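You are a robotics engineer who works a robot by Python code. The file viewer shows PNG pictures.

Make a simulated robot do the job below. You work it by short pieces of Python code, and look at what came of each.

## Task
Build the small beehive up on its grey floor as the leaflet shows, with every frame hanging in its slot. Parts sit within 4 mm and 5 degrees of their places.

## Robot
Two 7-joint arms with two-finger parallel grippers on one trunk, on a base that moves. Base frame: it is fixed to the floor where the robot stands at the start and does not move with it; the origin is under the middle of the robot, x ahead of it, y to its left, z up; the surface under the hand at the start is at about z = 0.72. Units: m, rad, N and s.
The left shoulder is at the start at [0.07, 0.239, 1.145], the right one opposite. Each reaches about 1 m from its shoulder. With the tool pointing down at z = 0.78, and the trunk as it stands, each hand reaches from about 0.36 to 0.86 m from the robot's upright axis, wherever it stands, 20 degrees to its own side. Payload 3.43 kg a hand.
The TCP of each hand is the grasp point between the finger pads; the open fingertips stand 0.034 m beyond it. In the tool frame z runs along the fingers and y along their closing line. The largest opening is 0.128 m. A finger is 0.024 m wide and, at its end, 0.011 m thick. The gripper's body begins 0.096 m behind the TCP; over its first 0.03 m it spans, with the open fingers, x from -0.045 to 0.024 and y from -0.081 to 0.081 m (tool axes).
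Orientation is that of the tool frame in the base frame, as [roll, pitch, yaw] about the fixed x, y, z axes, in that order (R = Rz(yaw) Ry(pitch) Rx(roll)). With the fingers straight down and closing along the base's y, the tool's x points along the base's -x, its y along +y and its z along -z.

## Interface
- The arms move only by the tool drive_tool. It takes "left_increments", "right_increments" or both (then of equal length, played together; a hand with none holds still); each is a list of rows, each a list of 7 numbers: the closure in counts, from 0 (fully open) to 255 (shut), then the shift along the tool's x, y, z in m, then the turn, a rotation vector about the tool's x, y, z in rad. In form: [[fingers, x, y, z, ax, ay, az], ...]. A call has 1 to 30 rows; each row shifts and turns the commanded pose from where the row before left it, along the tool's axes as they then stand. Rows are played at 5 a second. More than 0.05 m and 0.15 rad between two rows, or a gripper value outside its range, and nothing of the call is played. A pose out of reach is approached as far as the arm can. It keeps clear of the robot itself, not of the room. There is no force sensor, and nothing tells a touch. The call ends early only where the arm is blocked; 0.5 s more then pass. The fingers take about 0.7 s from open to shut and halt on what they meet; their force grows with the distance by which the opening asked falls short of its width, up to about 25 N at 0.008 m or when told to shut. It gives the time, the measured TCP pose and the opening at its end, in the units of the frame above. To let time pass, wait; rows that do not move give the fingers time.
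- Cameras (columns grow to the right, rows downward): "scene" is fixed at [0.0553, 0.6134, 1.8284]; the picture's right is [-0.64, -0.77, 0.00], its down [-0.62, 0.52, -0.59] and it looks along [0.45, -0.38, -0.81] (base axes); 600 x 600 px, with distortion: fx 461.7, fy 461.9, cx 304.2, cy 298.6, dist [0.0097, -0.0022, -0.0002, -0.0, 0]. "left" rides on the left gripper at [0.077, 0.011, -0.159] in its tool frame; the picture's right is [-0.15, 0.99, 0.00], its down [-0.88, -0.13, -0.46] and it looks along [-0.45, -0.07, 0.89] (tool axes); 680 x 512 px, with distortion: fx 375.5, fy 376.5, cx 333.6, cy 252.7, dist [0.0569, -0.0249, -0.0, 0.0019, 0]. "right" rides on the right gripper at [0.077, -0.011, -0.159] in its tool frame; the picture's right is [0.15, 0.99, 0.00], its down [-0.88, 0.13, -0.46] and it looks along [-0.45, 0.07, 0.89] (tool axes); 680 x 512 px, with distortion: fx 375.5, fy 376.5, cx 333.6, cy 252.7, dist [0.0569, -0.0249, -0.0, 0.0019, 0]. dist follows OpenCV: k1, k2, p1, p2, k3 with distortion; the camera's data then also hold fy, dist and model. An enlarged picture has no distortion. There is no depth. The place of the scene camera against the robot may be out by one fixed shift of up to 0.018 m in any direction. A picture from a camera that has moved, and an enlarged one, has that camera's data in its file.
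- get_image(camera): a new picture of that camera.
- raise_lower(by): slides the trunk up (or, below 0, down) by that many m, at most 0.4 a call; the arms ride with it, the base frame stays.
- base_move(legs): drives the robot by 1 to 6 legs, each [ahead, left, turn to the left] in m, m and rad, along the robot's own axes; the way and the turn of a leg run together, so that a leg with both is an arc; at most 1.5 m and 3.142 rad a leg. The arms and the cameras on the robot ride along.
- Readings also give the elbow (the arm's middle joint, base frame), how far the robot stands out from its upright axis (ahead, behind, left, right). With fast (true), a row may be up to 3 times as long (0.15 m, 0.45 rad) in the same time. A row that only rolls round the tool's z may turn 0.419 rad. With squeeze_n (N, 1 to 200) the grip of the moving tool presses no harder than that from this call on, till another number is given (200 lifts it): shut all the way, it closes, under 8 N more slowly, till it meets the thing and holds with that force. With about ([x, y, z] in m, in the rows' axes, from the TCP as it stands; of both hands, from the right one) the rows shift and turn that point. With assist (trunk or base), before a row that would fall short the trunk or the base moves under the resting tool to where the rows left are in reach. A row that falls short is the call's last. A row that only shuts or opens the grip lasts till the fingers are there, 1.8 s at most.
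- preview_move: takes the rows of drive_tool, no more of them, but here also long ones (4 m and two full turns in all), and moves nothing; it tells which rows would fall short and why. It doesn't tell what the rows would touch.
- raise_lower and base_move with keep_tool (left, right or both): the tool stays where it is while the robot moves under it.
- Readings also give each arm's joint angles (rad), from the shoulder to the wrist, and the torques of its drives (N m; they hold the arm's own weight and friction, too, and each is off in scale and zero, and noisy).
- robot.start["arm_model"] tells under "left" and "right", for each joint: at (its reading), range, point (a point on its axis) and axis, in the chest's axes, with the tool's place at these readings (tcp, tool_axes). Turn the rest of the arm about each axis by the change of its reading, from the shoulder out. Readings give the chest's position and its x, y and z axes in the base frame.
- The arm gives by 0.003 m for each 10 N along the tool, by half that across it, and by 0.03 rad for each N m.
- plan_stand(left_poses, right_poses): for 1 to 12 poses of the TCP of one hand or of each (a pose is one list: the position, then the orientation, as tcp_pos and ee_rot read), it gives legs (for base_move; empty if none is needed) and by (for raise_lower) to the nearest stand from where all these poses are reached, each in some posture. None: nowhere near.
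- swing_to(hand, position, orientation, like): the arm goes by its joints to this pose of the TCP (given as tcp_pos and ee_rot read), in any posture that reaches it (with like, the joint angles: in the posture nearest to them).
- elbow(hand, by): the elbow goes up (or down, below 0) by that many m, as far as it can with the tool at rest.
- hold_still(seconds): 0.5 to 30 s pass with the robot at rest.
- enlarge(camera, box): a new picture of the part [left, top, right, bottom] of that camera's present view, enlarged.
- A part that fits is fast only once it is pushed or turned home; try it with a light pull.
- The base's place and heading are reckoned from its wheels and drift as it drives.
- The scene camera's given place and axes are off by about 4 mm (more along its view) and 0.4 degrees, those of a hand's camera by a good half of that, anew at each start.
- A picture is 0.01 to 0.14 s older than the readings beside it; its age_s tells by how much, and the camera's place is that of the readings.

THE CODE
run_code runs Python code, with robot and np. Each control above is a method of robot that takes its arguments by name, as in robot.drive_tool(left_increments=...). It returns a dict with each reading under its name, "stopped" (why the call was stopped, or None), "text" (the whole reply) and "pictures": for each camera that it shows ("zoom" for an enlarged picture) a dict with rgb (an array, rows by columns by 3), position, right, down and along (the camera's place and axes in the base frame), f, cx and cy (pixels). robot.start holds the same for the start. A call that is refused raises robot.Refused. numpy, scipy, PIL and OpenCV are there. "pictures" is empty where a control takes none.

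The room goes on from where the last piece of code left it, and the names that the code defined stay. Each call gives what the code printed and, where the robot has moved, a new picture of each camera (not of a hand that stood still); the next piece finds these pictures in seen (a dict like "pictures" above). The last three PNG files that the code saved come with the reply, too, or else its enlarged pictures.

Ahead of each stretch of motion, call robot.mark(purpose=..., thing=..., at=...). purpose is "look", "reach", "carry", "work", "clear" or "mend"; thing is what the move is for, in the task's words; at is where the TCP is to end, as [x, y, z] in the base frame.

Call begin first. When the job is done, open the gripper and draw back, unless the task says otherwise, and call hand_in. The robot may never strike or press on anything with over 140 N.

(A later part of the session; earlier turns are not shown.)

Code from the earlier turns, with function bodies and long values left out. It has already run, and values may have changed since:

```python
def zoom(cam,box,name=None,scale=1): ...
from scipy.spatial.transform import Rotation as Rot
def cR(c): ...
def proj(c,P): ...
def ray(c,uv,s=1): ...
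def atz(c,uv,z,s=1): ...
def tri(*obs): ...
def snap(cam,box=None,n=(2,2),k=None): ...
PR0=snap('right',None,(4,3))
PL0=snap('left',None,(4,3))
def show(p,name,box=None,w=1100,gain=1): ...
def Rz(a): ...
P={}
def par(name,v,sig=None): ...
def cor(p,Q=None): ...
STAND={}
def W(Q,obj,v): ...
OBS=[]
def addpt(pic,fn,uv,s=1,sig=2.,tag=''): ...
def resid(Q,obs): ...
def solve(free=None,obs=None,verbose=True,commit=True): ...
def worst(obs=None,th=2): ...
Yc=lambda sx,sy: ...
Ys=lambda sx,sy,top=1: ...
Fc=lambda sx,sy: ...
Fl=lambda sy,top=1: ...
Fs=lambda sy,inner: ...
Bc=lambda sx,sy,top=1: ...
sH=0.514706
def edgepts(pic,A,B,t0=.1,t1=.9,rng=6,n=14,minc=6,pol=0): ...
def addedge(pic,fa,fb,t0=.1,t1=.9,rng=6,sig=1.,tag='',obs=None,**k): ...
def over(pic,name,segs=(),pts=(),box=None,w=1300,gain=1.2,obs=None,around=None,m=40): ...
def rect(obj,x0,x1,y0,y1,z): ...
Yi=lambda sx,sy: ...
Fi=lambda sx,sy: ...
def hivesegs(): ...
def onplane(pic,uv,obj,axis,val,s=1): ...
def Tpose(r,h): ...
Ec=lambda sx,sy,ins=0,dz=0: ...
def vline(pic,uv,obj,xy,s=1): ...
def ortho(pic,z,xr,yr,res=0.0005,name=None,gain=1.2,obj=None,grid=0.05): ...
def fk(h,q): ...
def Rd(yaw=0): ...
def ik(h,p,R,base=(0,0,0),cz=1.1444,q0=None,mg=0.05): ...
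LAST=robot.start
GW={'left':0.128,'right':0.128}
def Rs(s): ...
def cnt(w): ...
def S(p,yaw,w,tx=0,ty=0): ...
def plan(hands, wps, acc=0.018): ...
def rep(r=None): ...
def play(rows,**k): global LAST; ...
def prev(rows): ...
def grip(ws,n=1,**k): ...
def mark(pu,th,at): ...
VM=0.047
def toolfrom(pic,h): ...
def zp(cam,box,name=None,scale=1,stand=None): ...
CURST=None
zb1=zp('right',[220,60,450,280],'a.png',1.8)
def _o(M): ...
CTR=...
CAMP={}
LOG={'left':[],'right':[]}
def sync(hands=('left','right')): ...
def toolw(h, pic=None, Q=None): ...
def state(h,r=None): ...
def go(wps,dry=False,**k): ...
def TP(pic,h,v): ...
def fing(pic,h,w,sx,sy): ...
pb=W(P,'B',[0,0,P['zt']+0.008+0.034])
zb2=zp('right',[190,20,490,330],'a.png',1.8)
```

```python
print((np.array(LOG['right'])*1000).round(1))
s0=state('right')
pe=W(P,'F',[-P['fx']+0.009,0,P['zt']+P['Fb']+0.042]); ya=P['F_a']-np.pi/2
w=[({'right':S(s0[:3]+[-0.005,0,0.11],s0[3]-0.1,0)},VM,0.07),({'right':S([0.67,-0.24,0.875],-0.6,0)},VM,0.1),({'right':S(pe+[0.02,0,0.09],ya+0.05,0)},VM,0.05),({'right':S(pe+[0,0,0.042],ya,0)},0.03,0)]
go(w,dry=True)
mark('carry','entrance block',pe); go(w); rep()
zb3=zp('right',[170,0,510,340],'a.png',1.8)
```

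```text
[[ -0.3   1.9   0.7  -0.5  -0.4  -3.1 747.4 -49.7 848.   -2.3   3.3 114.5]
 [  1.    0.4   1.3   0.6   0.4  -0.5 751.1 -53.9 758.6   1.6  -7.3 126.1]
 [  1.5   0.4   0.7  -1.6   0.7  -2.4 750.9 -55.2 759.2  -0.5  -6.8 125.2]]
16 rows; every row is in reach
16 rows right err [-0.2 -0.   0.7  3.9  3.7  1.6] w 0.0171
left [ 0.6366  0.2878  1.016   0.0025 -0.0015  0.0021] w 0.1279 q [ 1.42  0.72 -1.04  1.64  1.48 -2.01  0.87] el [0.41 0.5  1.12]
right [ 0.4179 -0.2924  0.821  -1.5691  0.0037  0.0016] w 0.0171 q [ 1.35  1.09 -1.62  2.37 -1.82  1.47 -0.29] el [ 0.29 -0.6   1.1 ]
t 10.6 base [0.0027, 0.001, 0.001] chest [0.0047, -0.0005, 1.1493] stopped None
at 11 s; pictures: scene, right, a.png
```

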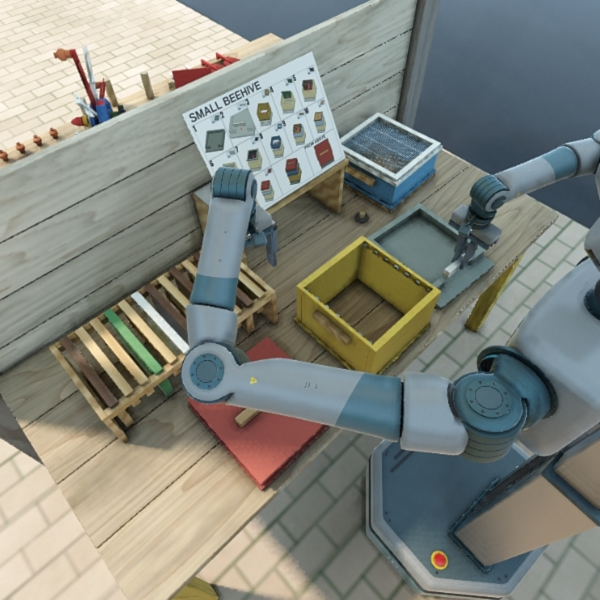

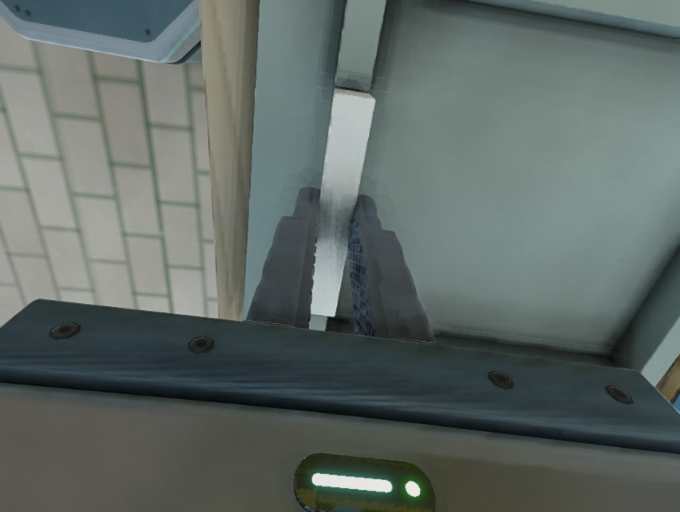

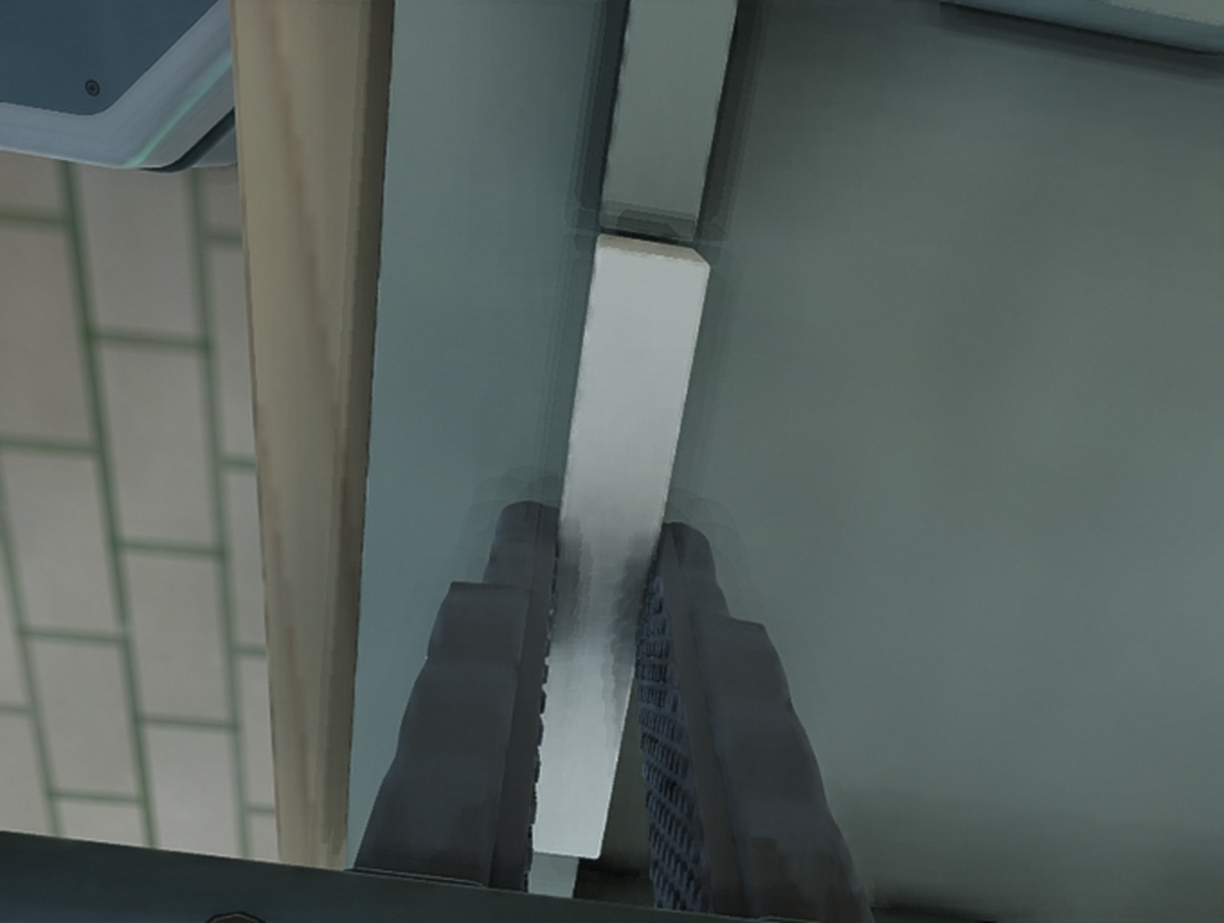

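```python
zf=zp('right',[230,0,680,380],'b.png',1.8)
zs_=zp('scene',[410,215,510,315],'c.png',1.8)
for k,v in dict(H_x=0,H_y=0,H_z=0.0165,H_a=0,H_p=0).items(): par(k,v)
par('H_z',0.0175,0.002); par('H_p',0,0.01)
def held(pic,h,v):
    p,R=toolw(h,pic); return lambda Q:p+R@(np.array([Q['H_x'],Q['H_y'],Q['H_z']])+Rot.from_euler('zy',[Q['H_a'],Q['H_p']]).as_matrix()@np.array(v,float))
bl,bw=P['bl'],P['bw']
for pic,cs in[(zb2,[(596,219),(724,236),(597,893)]),(zb3,[(597,248),(711,264),(598,858)])]:
    ob=[]
    for v,uv in zip([(bl,-bw,0),(bl,bw,0),(-bl,bw,0)],cs): ob.append((pic,'p',held(pic,'right',v),(np.array(uv)+.5)/1.8-.5,1.5,''))
    solve(['H_x','H_y','H_z','H_a','H_p'],ob,verbose=False)
    for a,b,t0,t1 in[((bl,-bw,0),(-bl,-bw,0),.03,.3),((bl,bw,0),(-bl,bw,0),.03,.3),((bl,bw,0),(-bl,bw,0),.75,.97),((-bl,-bw,0),(-bl,bw,0),.2,.9)]: addedge(pic,held(pic,'right',a),held(pic,'right',b),t0,t1,4,1,'',ob)
    solve(['H_x','H_y','H_z','H_a','H_p'],ob)
def floorsegs():
    Q=P;z=Q['zt']+Q['Fh'];fx,fy,g=Q['fx'],Q['fy'],Q['gap']
    return rect('F',-fx,-fx+.018,g,fy,z)+rect('F',-fx,-fx+.018,-fy,-g,z)+rect('F',-fx+.018,fx-.018,-fy+.018,fy-.018,z)+rect('F',-fx-Q['Fl'],fx,-fy,fy,Q['zt']+Q['Fb'])
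over(zb3,'a.png',floorsegs(),w=1224);over(zf,'b.png',floorsegs(),w=1224);
```

```text
rms 0.61 H_x=0.0008(0.3); H_y=0.0001(0.1); H_z=0.0156(0.8); H_a=0.0015(2.7); H_p=0.0060(9.3)
rms 0.37 H_x=0.0012(0.3); H_y=-0.0000(0.1); H_z=0.0186(0.8); H_a=-0.0029(2.9); H_p=0.0064(9.4)
at 11 s; pictures: c.png, a.png, b.png
```

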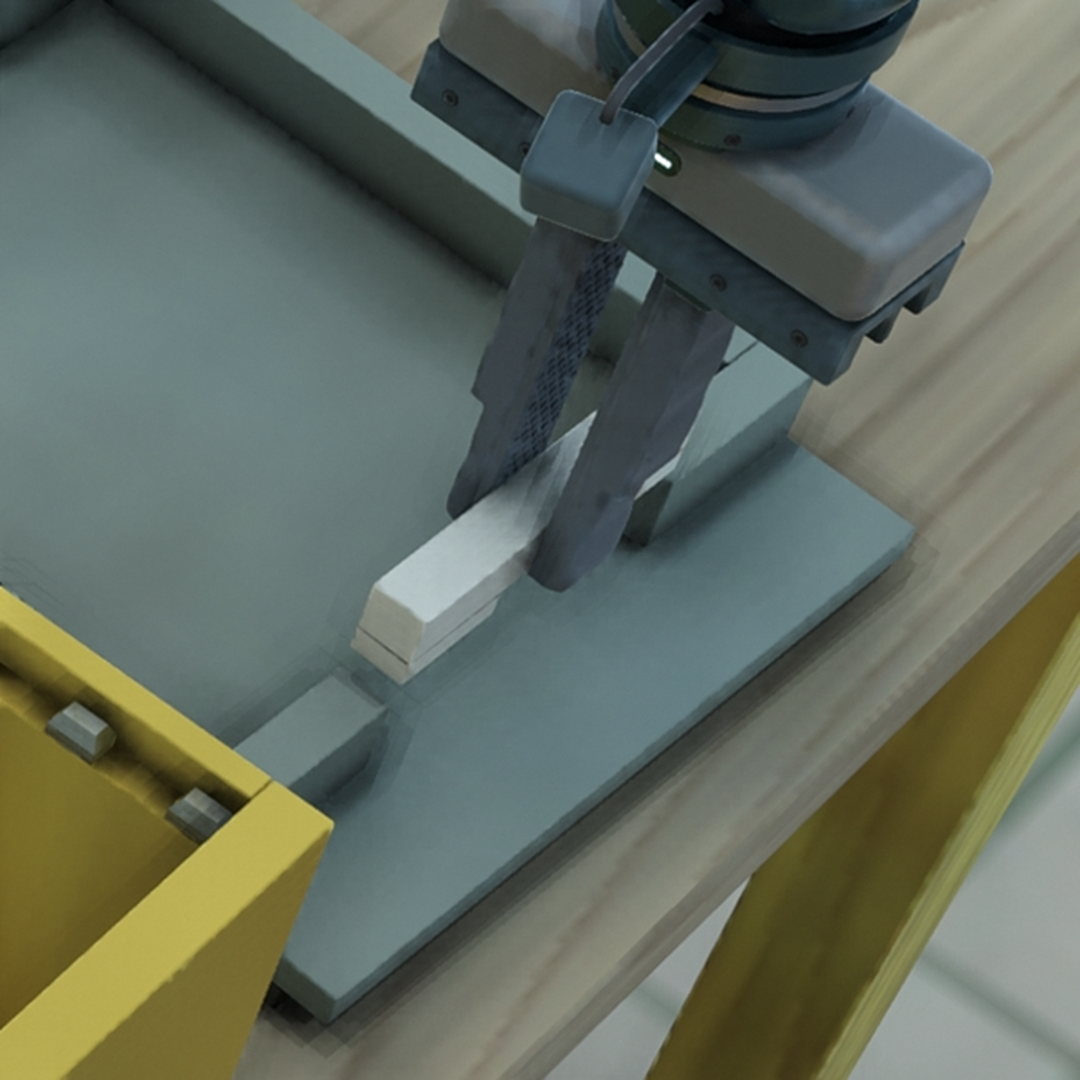

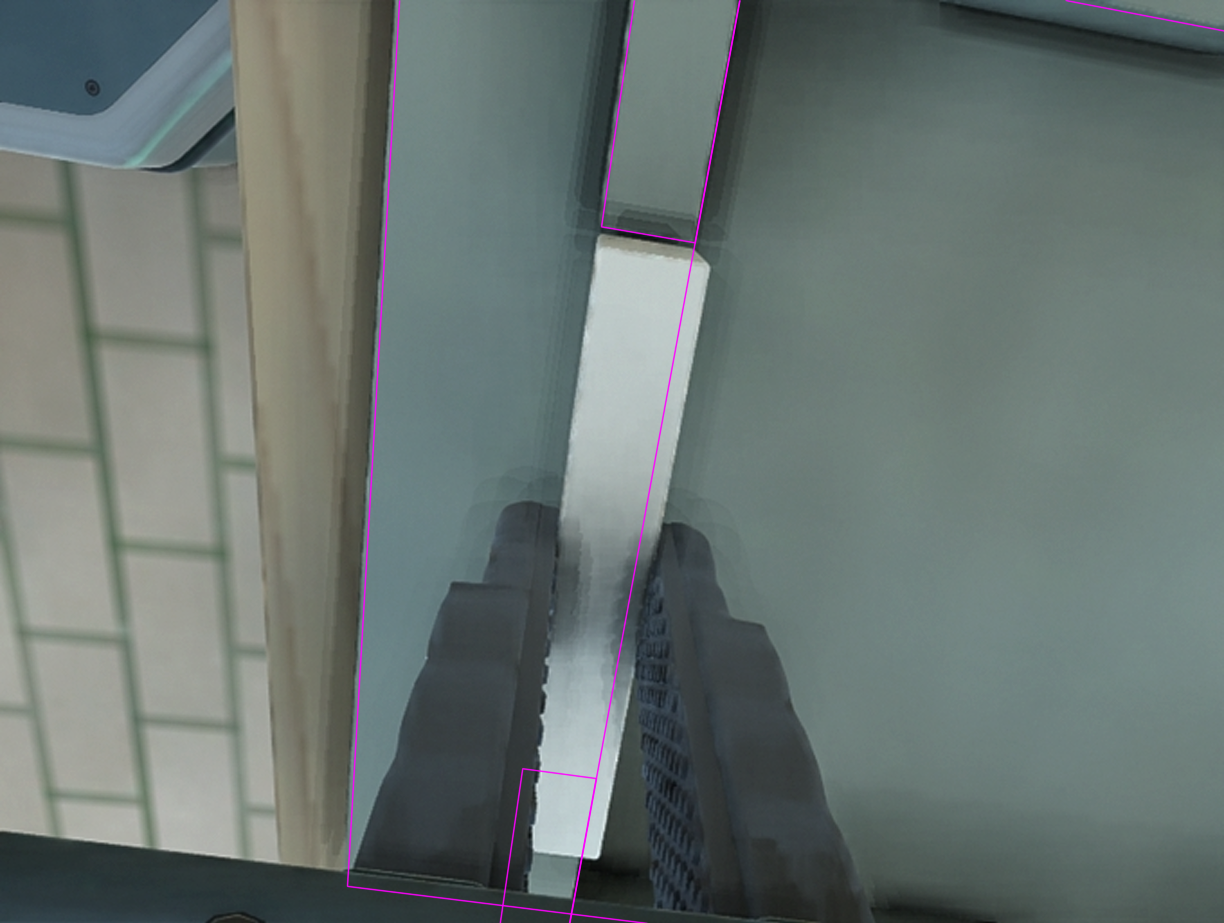

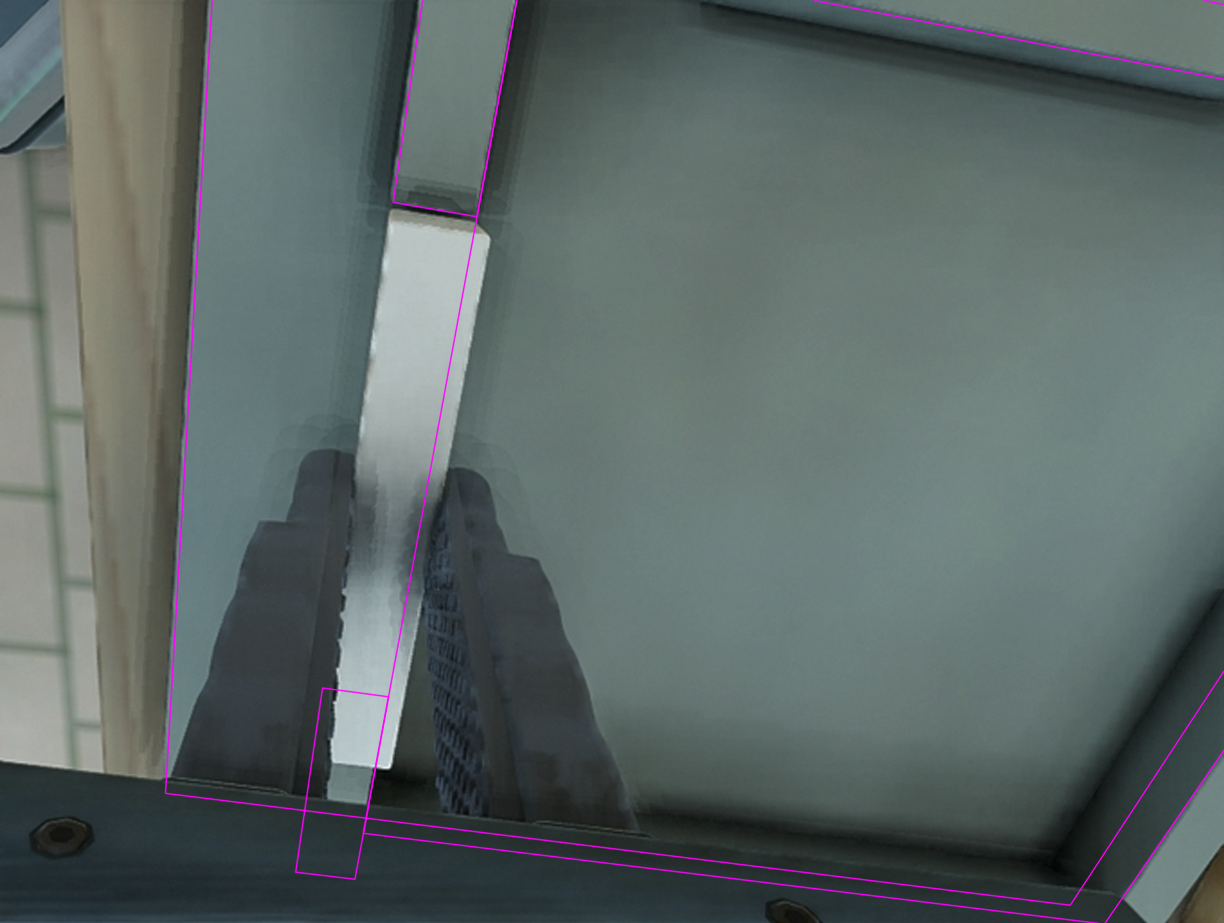

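```python
Fp=lambda x,y,z:(lambda Q:W(Q,'F',[x(Q),y(Q),Q['zt']+Q[z]]))
addedge(zf,Fl(1),Fl(-1),.2,.8,6,1.5,'land')
addedge(zf,Fi(-1,1),Fi(1,1),.5,.75,5,1.5,'rim in')
addedge(zf,Fc(-1,1),Fs(1,0),.35,.85,4,1.5,'stub out');addedge(zf,lambda Q:W(Q,'F',[-Q['fx']+Q['wt'],Q['fy'],Q['zt']+Q['Fh']]),Fs(1,1),.35,.85,4,1.5,'stub in')
addedge(zf,Fs(1,0),Fs(1,1),.15,.85,3,1.5,'stub end')
addedge(zf,Fi(1,-1),Fi(1,1),.03,.25,5,1.5,'rear in')
addpt(zf,lambda Q:W(Q,'F',[Q['fx']-Q['wt'],-Q['fy']+Q['wt'],Q['zt']+Q['Fb']]),(1058,862),1.8,6,'corner')
addpt(zs_,Fl(1),(334,996),1.8,2,'s1');addpt(zs_,Fl(1,0),(329,1022),1.8,2,'s2');addpt(zs_,Fl(-1),(915,530),1.8,2,'s3');addpt(zs_,Yc(-1,-1),(333,824),1.8,2,'s4')
addpt(zs_,lambda Q:W(Q,'F',[-Q['fx'],-Q['fy'],Q['zt']+Q['Fb']]),(790,437),1.8,3,'s5');addpt(zs_,Fs(1,0),(388,710),1.8,3,'s6');addpt(zs_,Fs(1,1),(330,675),1.8,3,'s7')
HP=['H_x','H_y','H_z','H_a','H_p','K_x','K_y','K_a']
ob=[(zs_,'p',held(zb3,'right',v),(np.array(uv)+.5)/1.8-.5,1.5,'') for v,uv in[((bl,-bw,0),(424,622)),((bl,bw,0),(374,586)),((bl,-bw,.0256),(401,685))]]
solve([k for k in P if k not in HP]); worst(); print(resid(P,ob))
print('board top',P['zt']+P['Fb'],'rim',P['zt']+P['Fh'])
```

```text
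no edge right stub end
rms 0.92 scene_tx=0.0005(1.7); scene_rx=0.0085(1.3); scene_ty=0.0081(1.7); scene_ry=-0.0049(1.3); scene_tz=-0.0065(1.8); scene_rz=-0.0047(1.0); left_tx=-0.0006(0.5); left_rx=0.0004(1.5); left_ty=0.0008(0.7); left_ry=0.0014(1.8); left_tz=-0.0020(1.2); left_rz=0.0073(1.4); right_tx=-0.0006(0.3); right_rx=0.0042(1.1); right_ty=0.0022(0.7); right_ry=-0.0023(0.7); right_tz=0.0028(1.1); right_rz=0.0018(0.9); zt=0.7188(1.7); Y_x=0.4812(0.3); Y_y=0.0345(0.2); Y_a=0.0649(1.0); hx=0.1342(0.1); hy=0.1262(0.2); Yh=0.1642(1.0); F_x=0.5434(0.4); F_y=-0.2921(0.3); F_a=-0.0024(1.1); fx=0.1345(0.3); fy=0.1263(0.2); Fh=0.0469(1.1); Fb=0.0189(1.2); Fl=0.0450(0.3); wt=0.0178(0.1); gap=0.0609(0.3); B_x=0.7497(0.5); B_y=-0.0534(0.3); B_a=0.1205(2.6); bl=0.0587(0.2); bw=0.0090(0.1); bh=0.0242(0.8); sk=0.0068(0.4); skh=0.0100(1.4); wr=0.0085(0.4); skd=0.0048(1.3); E_x=0.8913(2.5); E_y=-0.4663(3.4); E_a=0.1210(2.5); Ez=0.8555(3.4); fgx=0.0002(0.5); fgw=0.0114(0.2); fgz=0.0341(0.7); fgy=0.0001(0.3)
left zb sk [ 2.1 -1.2]
scene v1 b [-0.3 -2.9]
scene s1 [0.7 2.1]
scene s2 [-5.3  9. ]
scene s7 [ 2.6 -2.6]
[array([ 2.1757, -1.2712]), array([ 0.8812, -2.7779]), array([ 1.3967, -2.1284])]
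board top 0.7377129080629611 rim 0.7657143812536811
at 11 s; pictures: none, as the robot has not moved
```

```python
OBS[:]=[o for o in OBS if o[5] not in('s2',)]; solve([k for k in P if k not in HP],verbose=False); print(P['zt'],P['zt']+P['Fb'],P['zt']+P['Fh'],P['bh'])
pe=W(P,'F',[-P['fx']+0.009,-0.0012,P['zt']+P['Fb']+0.0186+P['bh']+0.0003]); ya=P['F_a']-np.pi/2
mark('carry','entrance block',pe)
go([({'right':S(pe+[0,0,0.032],ya,0)},0.012,0.004),({'right':S(pe,ya,0)},0.011,0)])
zb4=zp('right',[170,0,510,340],'a.png',1.8); zs_=zp('scene',[410,215,510,315],'c.png',1.8)
over(zb4,'a.png',floorsegs(),w=1224);
```

```text
0.7162726644236816 0.7379948279064588 0.7656708580344843 0.02555988187521699
4 rows right err [-0.5 -0.1  2.  -5.2  3.5  2.4] w 0.0171
at 12 s; pictures: scene, right, c.png, a.png
```

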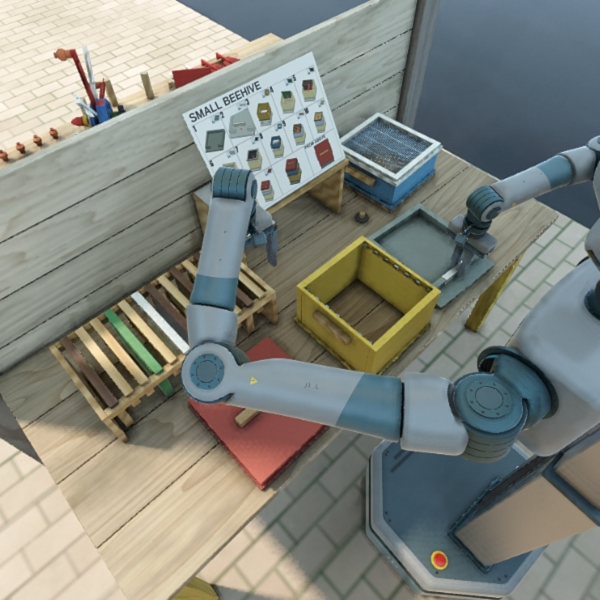

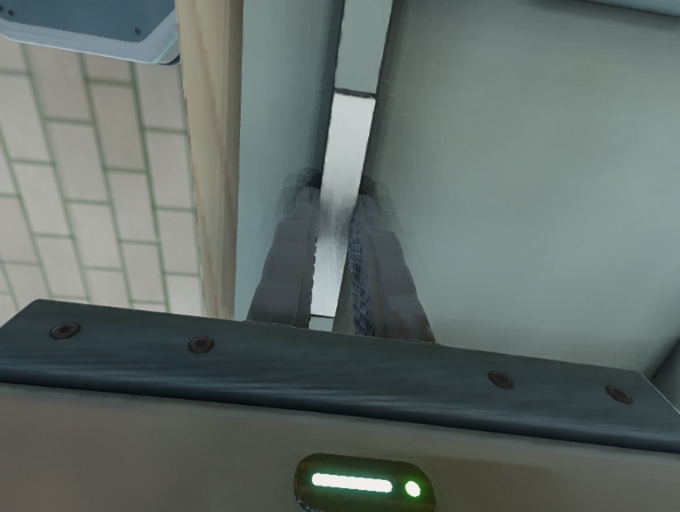

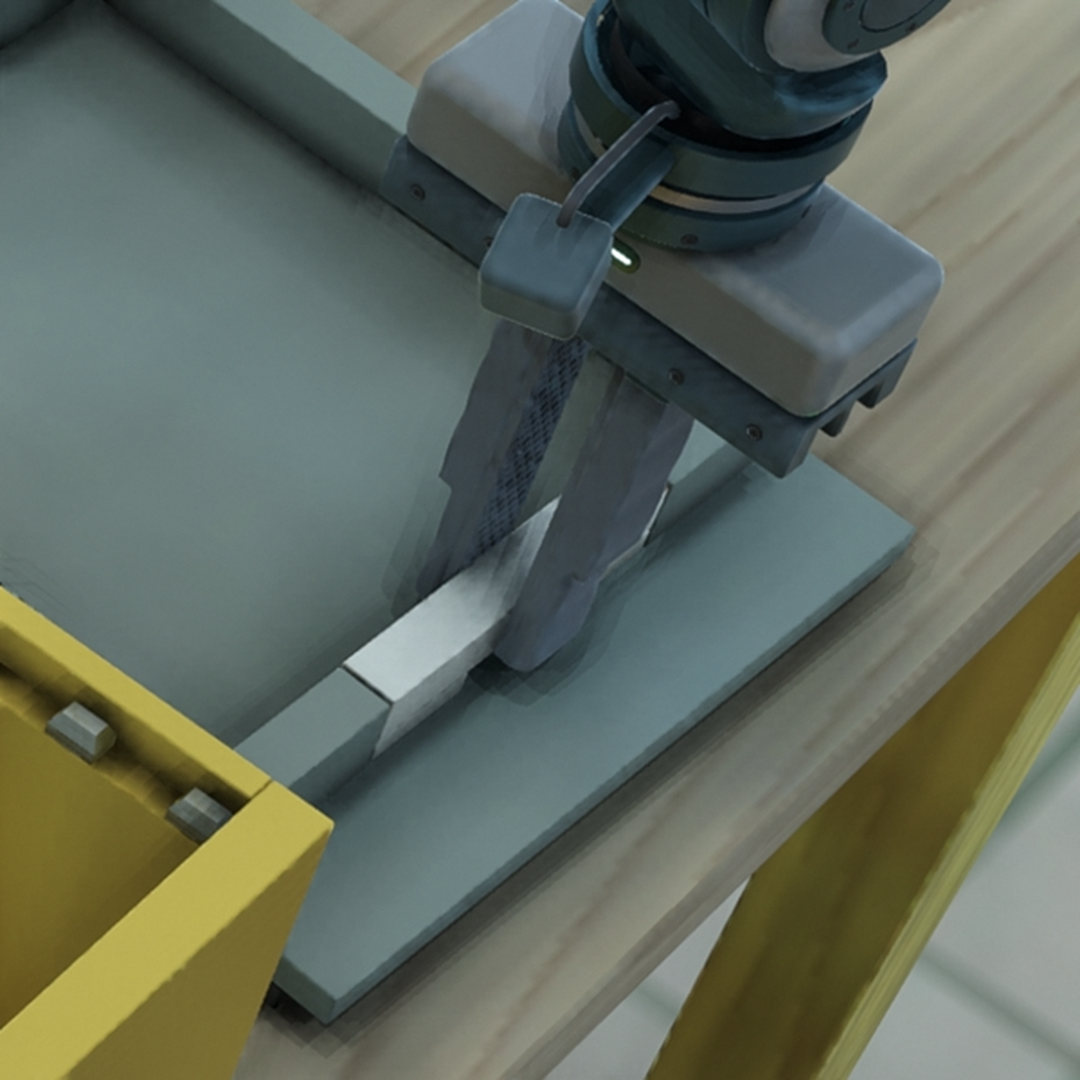

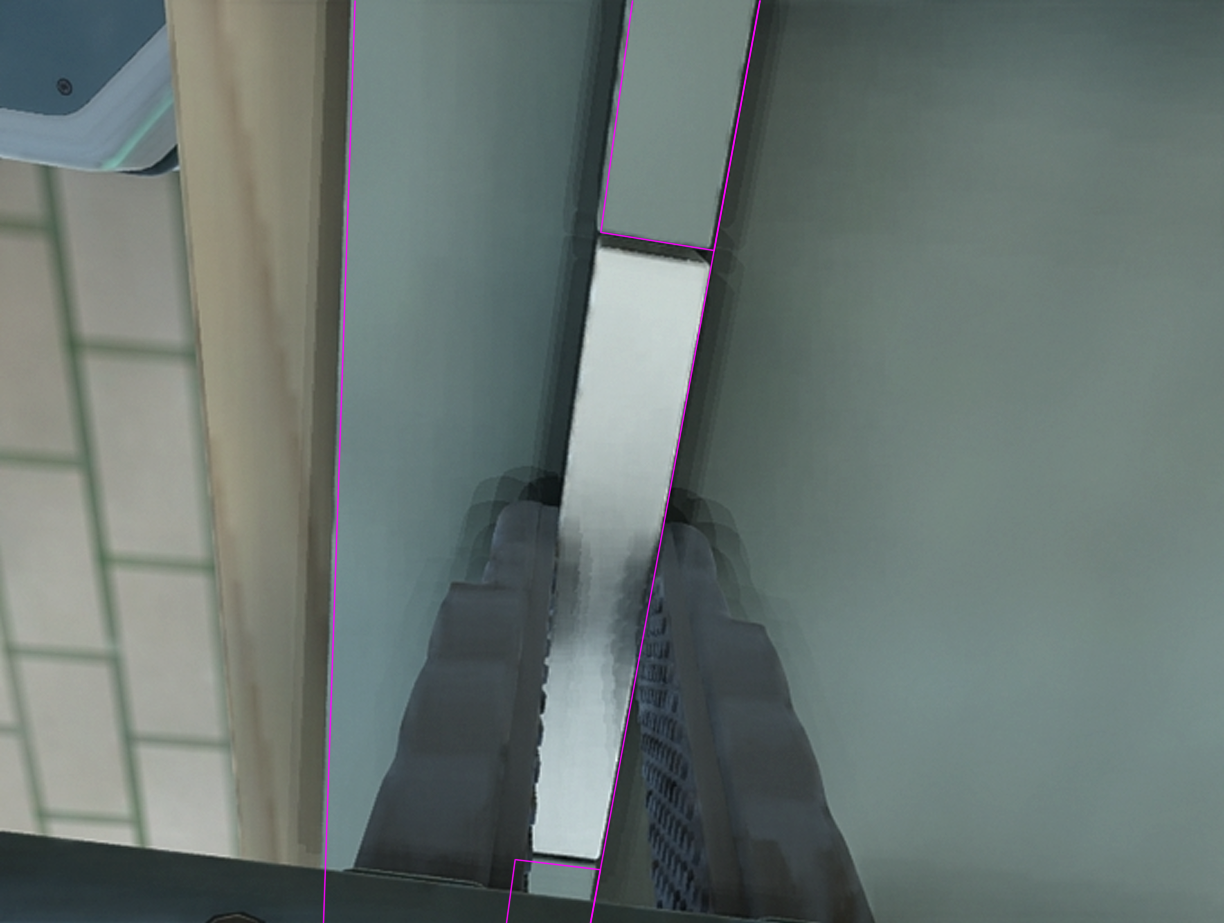

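```python
sync(['left'])
s0=state('right'); mark('clear','entrance block',s0[:3]+[0,0,0.05])
grip({'right':0.04})
ztop=P['zt']+P['Yh']; yw=P['hy']-0.009
gl=W(P,'Y',[0,yw,ztop+0.008]); gr=W(P,'Y',[0,-yw,ztop+0.008]); ya=P['Y_a']; l0=state('left')
w=[({'right':S(s0[:3]+[0,0,0.10],s0[3]+0.05,0.04),'left':l0+(S(gl+[0,0,.1],ya,0.05)-l0)*0.15},VM,0.06),
   ({'right':S(gr+[-0.01,-0.07,0.11],ya-0.25,0.05),'left':S(gl+[0.02,0.02,0.11],ya,0.06)},VM,0.06),
   ({'right':S(gr+[0,0,0.07],ya,0.05),'left':S(gl+[0,0,0.07],ya,0.05)},0.04,0)]
go(w,dry=True)
mark('reach','yellow box',gr); go(w); rep()
```

```text
{'right': 0.0399}
16 rows; every row is in reach
16 rows left err [-1.1 -0.5 -1.2 -0.5  1.4  5.7] w 0.0504
16 rows right err [ 1.2  2.1 -4.1  0.7 -2.9  0.5] w 0.0501
left [0.4725 0.151  0.9596 0.0645 0.0014 0.0057] w 0.0504 q [ 1.57  0.68 -1.42  2.21  1.66 -1.7   1.6 ] el [0.42 0.48 1.15]
right [ 0.49   -0.0803  0.9566  0.0657 -0.0029  0.0005] w 0.0501 q [ 1.59  0.5  -1.46  2.09 -1.5   1.67 -1.61] el [ 0.46 -0.42  1.16]
t 17.4 base [0.0027, 0.001, 0.001] chest [0.0041, 0.0005, 1.148] stopped None
at 17 s; pictures: scene, right, left
```

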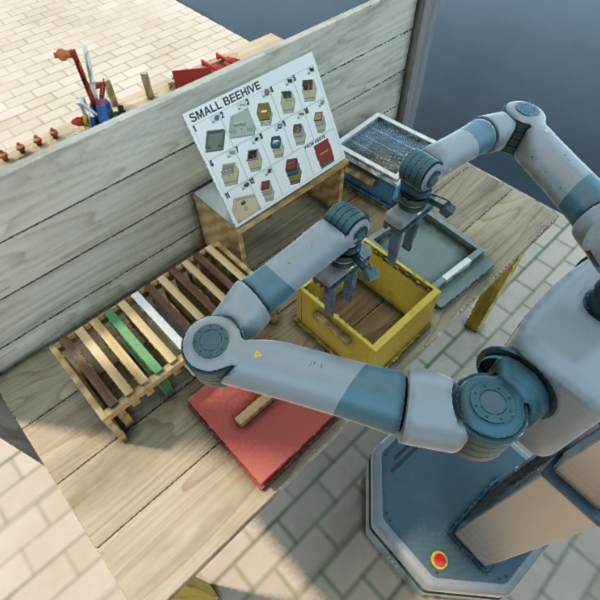

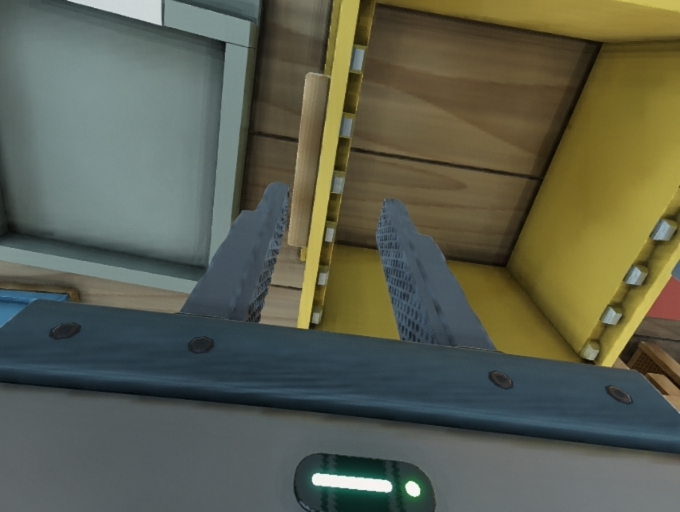

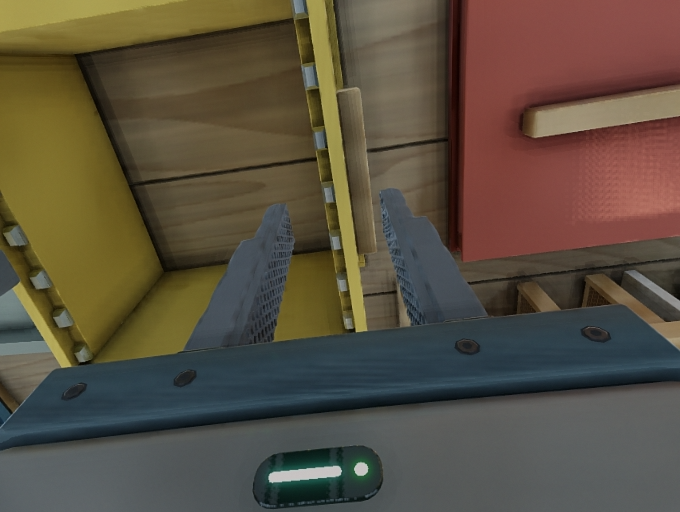

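```python
zoom('scene',[195,130,295,230],'a.png',2.0)
PS1=snap('scene',[40,230,340,500],(3,3),5)
PR1=snap('right',None,(2,2),2.5); PL1=snap('left',None,(2,2),2.5)
def boxsegs(obj,z):
    hx,hy=P['hx'],P['hy']; s=rect(obj,-hx,hx,-hy,hy,z)+rect(obj,-hx+.018,hx-.018,-hy+P['wr'],hy-P['wr'],z)
    for i in range(-3,4):
        for sy in(1,-1): s+=rect(obj,i*.036-.007,i*.036+.007,sy*(hy-.018),sy*(hy-P['wr']),z-.010)
    return s
over(PR1,'b.png',boxsegs('Y',P['zt']+P['Yh'])+floorsegs(),w=1500);over(PL1,'c.png',boxsegs('Y',P['zt']+P['Yh']),w=1500);
```

```text
at 17 s; pictures: a.png, b.png, c.png
```

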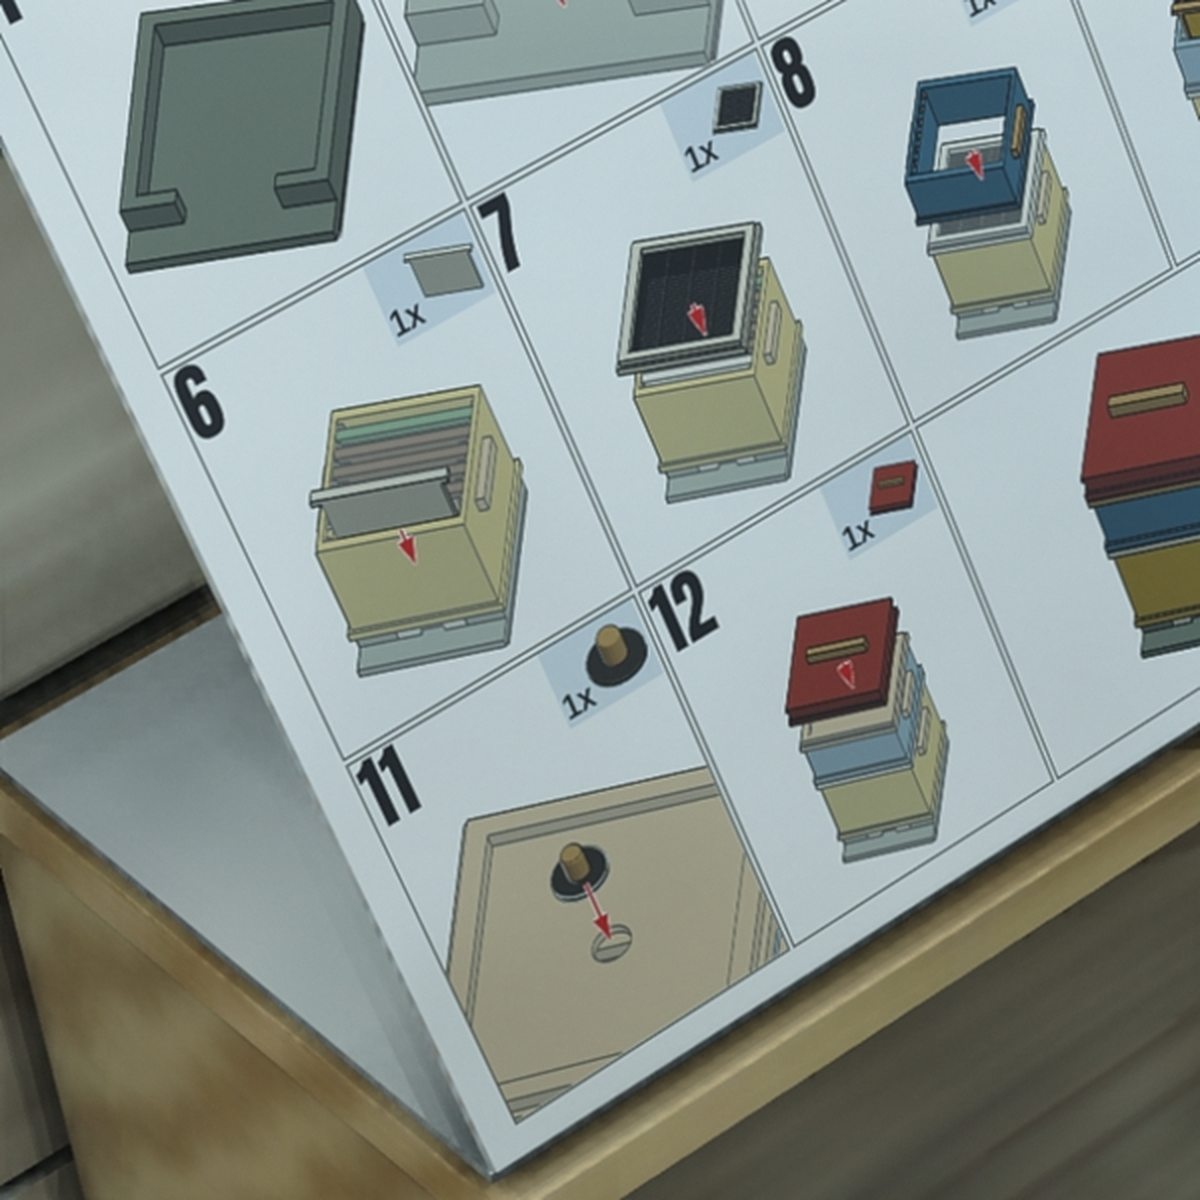

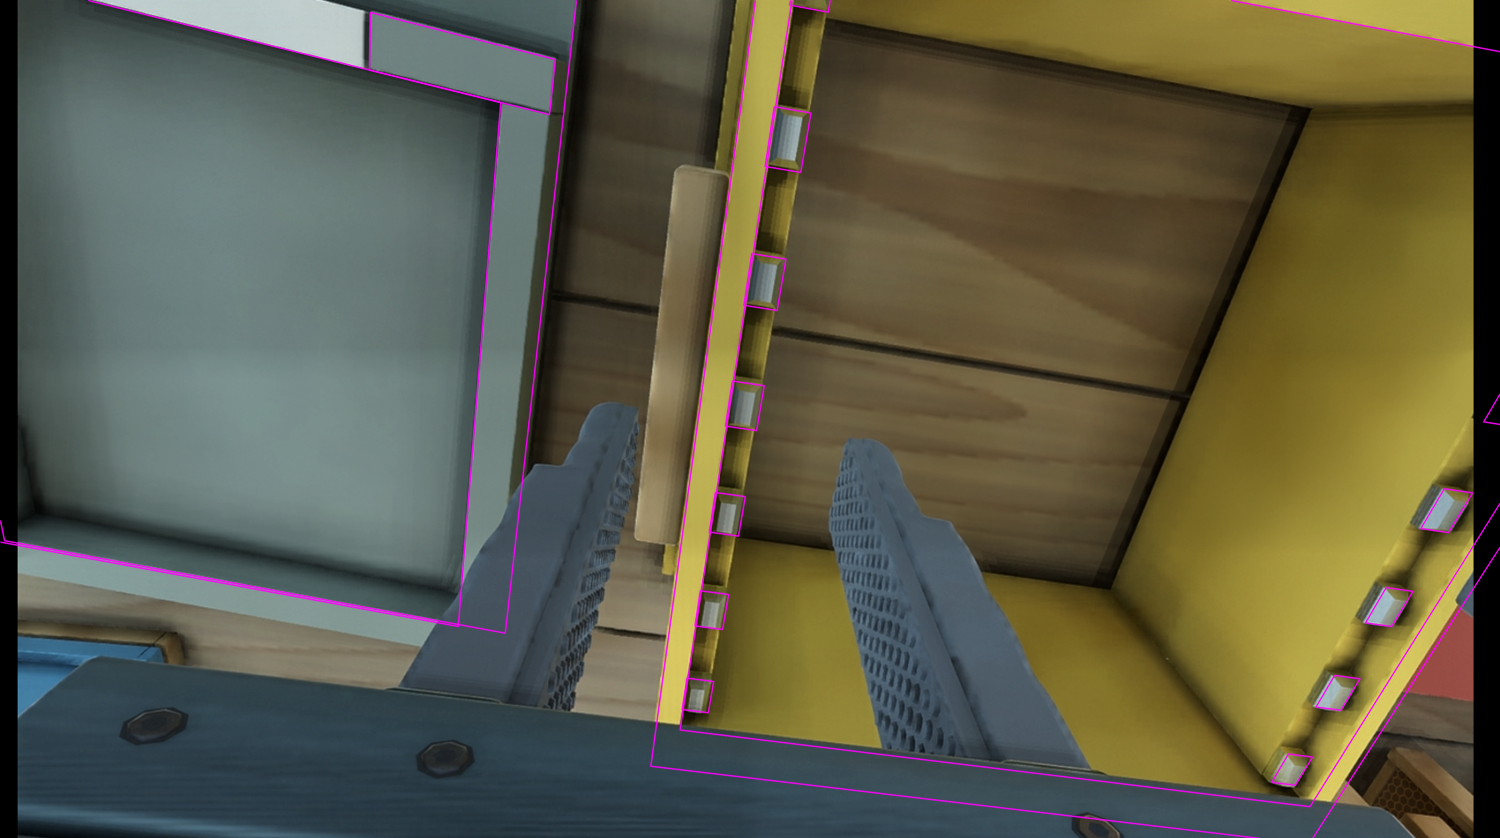

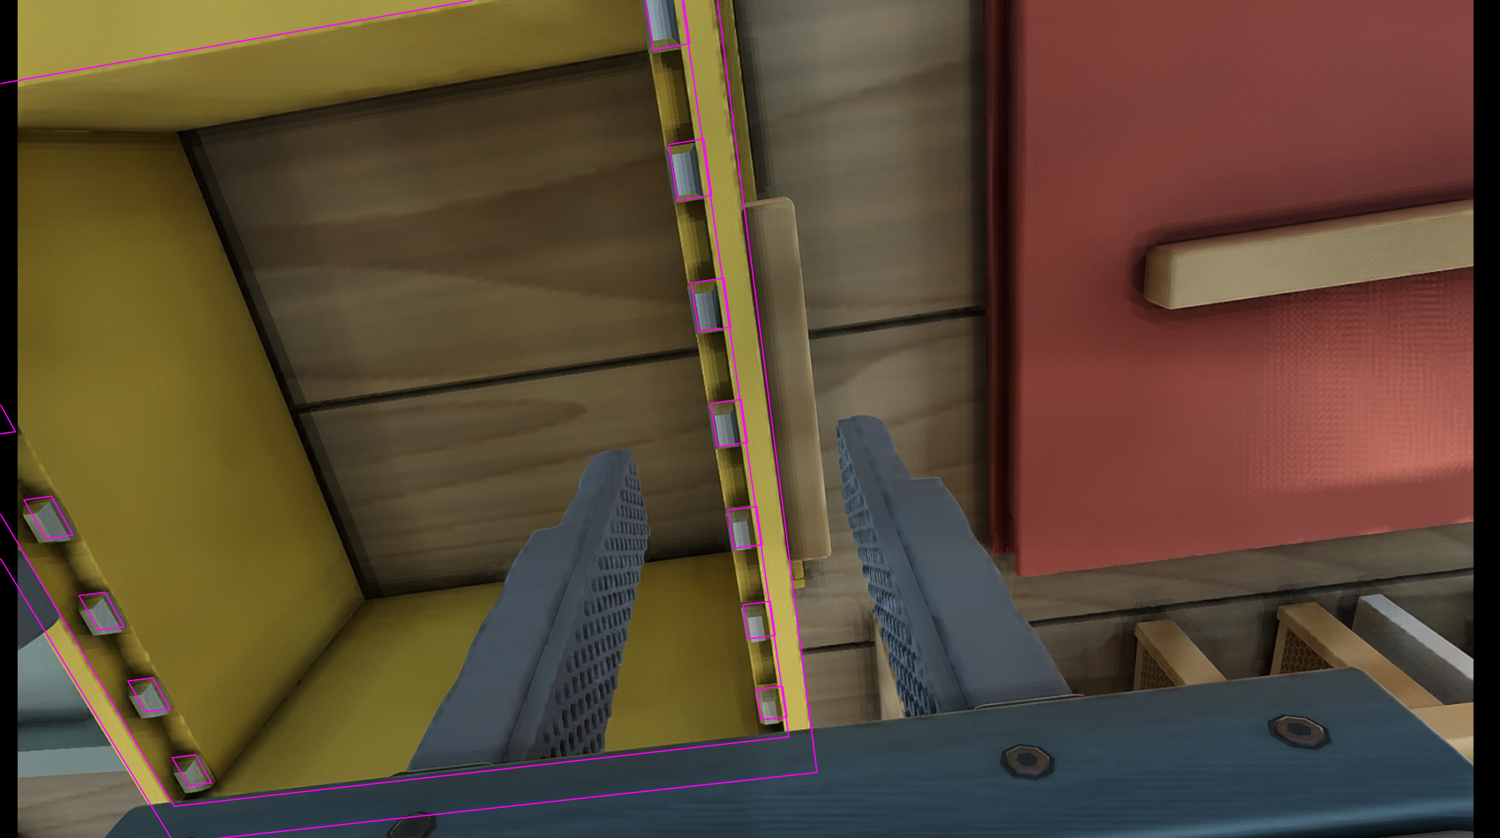

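```python
def Op(obj,fx,fy,fz): return lambda Q:W(Q,obj,[fx(Q),fy(Q),fz(Q)])
def Yp(sx,sy,ix,iy,z):  # insets given as numbers or names
    g=lambda Q,v:Q[v] if isinstance(v,str) else v
    return lambda Q:W(Q,'Y',[sx*(Q['hx']-g(Q,ix)),sy*(Q['hy']-g(Q,iy)),Q['zt']+g(Q,z)])
for pic,sy in((PR1,-1),(PL1,1)):
    addedge(pic,Yc(-1,sy),Yc(1,sy),.15,.26,5,1,'wall o1');addedge(pic,Yc(-1,sy),Yc(1,sy),.3,.85,5,1,'wall o2')
    addedge(pic,Yi(-1,sy),Yi(1,sy),.15,.9,4,1,'wall i')
    addedge(pic,Yi(-1,sy),Yi(-1,-sy),.4,.57,6,1,'front i')
    addedge(pic,Yc(1,-sy),Yc(-1,-sy),.1,.25,7,1,'opp o')
    addedge(pic,Yp(-1,sy,'wt','wt','skd'),Yp(-1,-sy,'wt','wt','skd'),.1,.9,6,1,'bot f')
    addedge(pic,Yp(-1,-sy,'wt','wt','skd'),Yp(1,-sy,'wt','wt','skd'),.1,.9,6,1,'bot s')
    addedge(pic,Yp(1,sy,'wt','wt','skd'),Yp(1,-sy,'wt','wt','skd'),.7,.95,6,1,'bot r')
addedge(PR1,Fc(1,1),Fc(1,-1),.25,.9,5,1,'F rear o');addedge(PR1,Fi(1,1),Fi(1,-1),.05,.9,5,1,'F rear i');addedge(PR1,Fi(-1,1),Fi(1,1),.05,.9,5,1,'F l i');addedge(PR1,Fc(-1,1),Fs(1,0),.1,.9,5,1,'F stub')
s=1500/PR1['rgb'].shape[1]
addpt(PR1,Yp(-1,1,'wt','wt','skd'),(1311,108),s,2,'c1');addpt(PR1,Yp(1,1,'wt','wt','skd'),(1113,588),s,2,'c2')
addpt(PL1,Yp(-1,-1,'wt','wt','skd'),(178,131),s,2,'c1');addpt(PL1,Yp(1,-1,'wt','wt','skd'),(364,599),s,2,'c2')
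addpt(PL1,fing(PL1,'left',0.0504,1,-1),(633,452),s,2,'finger');addpt(PL1,fing(PL1,'left',0.0504,1,1),(837,423),s,2,'finger')
addpt(PR1,fing(PR1,'right',0.0501,1,-1),(638,407),s,2,'finger');addpt(PR1,fing(PR1,'right',0.0501,1,1),(845,440),s,2,'finger')
solve([k for k in P if k not in HP]); worst()
print((np.array(LOG['left'])*1000).round(1));print((np.array(LOG['right'])*1000).round(1))
```

```text
no edge left wall i
no edge left front i
rms 0.85 scene_tx=0.0002(1.6); scene_rx=0.0105(1.2); scene_ty=0.0069(1.6); scene_ry=-0.0049(1.2); scene_tz=-0.0075(1.6); scene_rz=-0.0015(1.0); left_tx=-0.0014(0.4); left_rx=-0.0044(1.1); left_ty=0.0018(0.6); left_ry=-0.0030(1.5); left_tz=-0.0018(1.0); left_rz=0.0075(1.0); right_tx=-0.0001(0.2); right_rx=0.0035(0.8); right_ty=0.0027(0.6); right_ry=-0.0007(0.6); right_tz=0.0031(1.0); right_rz=0.0045(0.7); zt=0.7139(1.5); Y_x=0.4814(0.3); Y_y=0.0342(0.2); Y_a=0.0668(0.7); hx=0.1343(0.1); hy=0.1262(0.1); Yh=0.1677(0.9); F_x=0.5441(0.4); F_y=-0.2928(0.3); F_a=-0.0005(1.0); fx=0.1348(0.2); fy=0.1268(0.2); Fh=0.0502(1.0); Fb=0.0226(1.1); Fl=0.0449(0.2); wt=0.0180(0.1); gap=0.0610(0.3); B_x=0.7505(0.4); B_y=-0.0530(0.3); B_a=0.1244(2.5); bl=0.0592(0.2); bw=0.0090(0.1); bh=0.0257(0.7); sk=0.0070(0.4); skh=0.0129(1.4); wr=0.0089(0.2); skd=0.0084(0.9); E_x=0.8934(2.5); E_y=-0.4664(3.4); E_a=0.1238(2.4); Ez=0.8533(3.3); fgx=-0.0000(0.4); fgw=0.0114(0.2); fgz=0.0341(0.7); fgy=0.0001(0.2)
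right (932, 670) [-2.1  1.3]
left zb sk [ 2.2 -0.8]
scene s1 [0.2 2.3]
scene s7 [ 2.6 -2.2]
right opp o [-2.6 -2.2]
right bot s [0.8 2.4]
left bot f [-0.4 -2.5]
left bot s [3.2 0.5]
[[  -0.8   -1.2    0.8   -0.9   -0.1    4.1  636.6  287.8 1016.    -1.5    2.1    2.5]
 [   1.4   -1.5    1.1    1.     3.     4.1  638.2  286.9 1017.9    0.4   -1.     2.5]
 [   0.8    0.    -1.5    2.3   -1.6    4.   472.5  151.   959.6    1.6    5.6   64.5]]
[[   -0.3     1.9     0.7    -0.5    -0.4    -3.1   747.4   -49.7   848.     -2.3     3.3   114.5]
 [    1.      0.4     1.3     0.6     0.4    -0.5   751.1   -53.9   758.6     1.6    -7.3   126.1]
 [    1.5     0.4     0.7    -1.6     0.7    -2.4   750.9   -55.2   759.2    -0.5    -6.8   125.2]
 [   -0.2    -0.4     2.     -0.      0.2    -0.5   417.9  -292.4   821.      1.7     4.2 -1569.1]
 [    0.      0.1     0.2     0.1     0.5    -3.1   417.4  -293.1   784.4     0.8     4.7 -1578.7]
 [    0.1    -0.3    -0.4     0.7    -1.7    -1.8   490.    -80.3   956.6    -2.9     0.6    65.7]]
at 17 s; pictures: none, as the robot has not moved
```

```python
CTR['left']=CTR['left']@Rz(0.003); CTR['right']=CTR['right']@Rz(-0.0025)
ztop=P['zt']+P['Yh']; yw=P['hy']-0.009
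gl=W(P,'Y',[0,yw,ztop+0.009]); gr=W(P,'Y',[0,-yw,ztop+0.009]); ya=P['Y_a']
mark('reach','yellow box',gr)
go([({'right':S(gr+[0,0,0.04],ya,0.04),'left':S(gl+[0,0,0.04],ya,0.04)},0.03,0.015),({'right':S(gr,ya,0.034),'left':S(gl,ya,0.034)},0.018,0)])
grip({'left':0,'right':0}); sync(); rep()
```

```text
5 rows left err [-1.9  0.3  3.2  0.9 -0.2 -0.6] w 0.0348
5 rows right err [-0.4 -0.7  2.8  2.8 -4.9  2.5] w 0.0342
{'left': 0.0179, 'right': 0.0178}
left [ 0.4709  0.1518  0.8945  0.0651  0.0003 -0.0017] w 0.0179 q [ 1.47  0.68 -1.5   2.22  1.5  -1.62  1.59] el [0.42 0.48 1.12]
right [ 0.4886 -0.0831  0.8942  0.0669 -0.0014 -0.0031] w 0.0178 q [ 1.49  0.51 -1.53  2.1  -1.64  1.6  -1.61] el [ 0.46 -0.42  1.13]
t 19.6 base [0.0027, 0.001, 0.001] chest [0.0043, 0.0005, 1.1498] stopped None
at 20 s; pictures: scene, right, left
```

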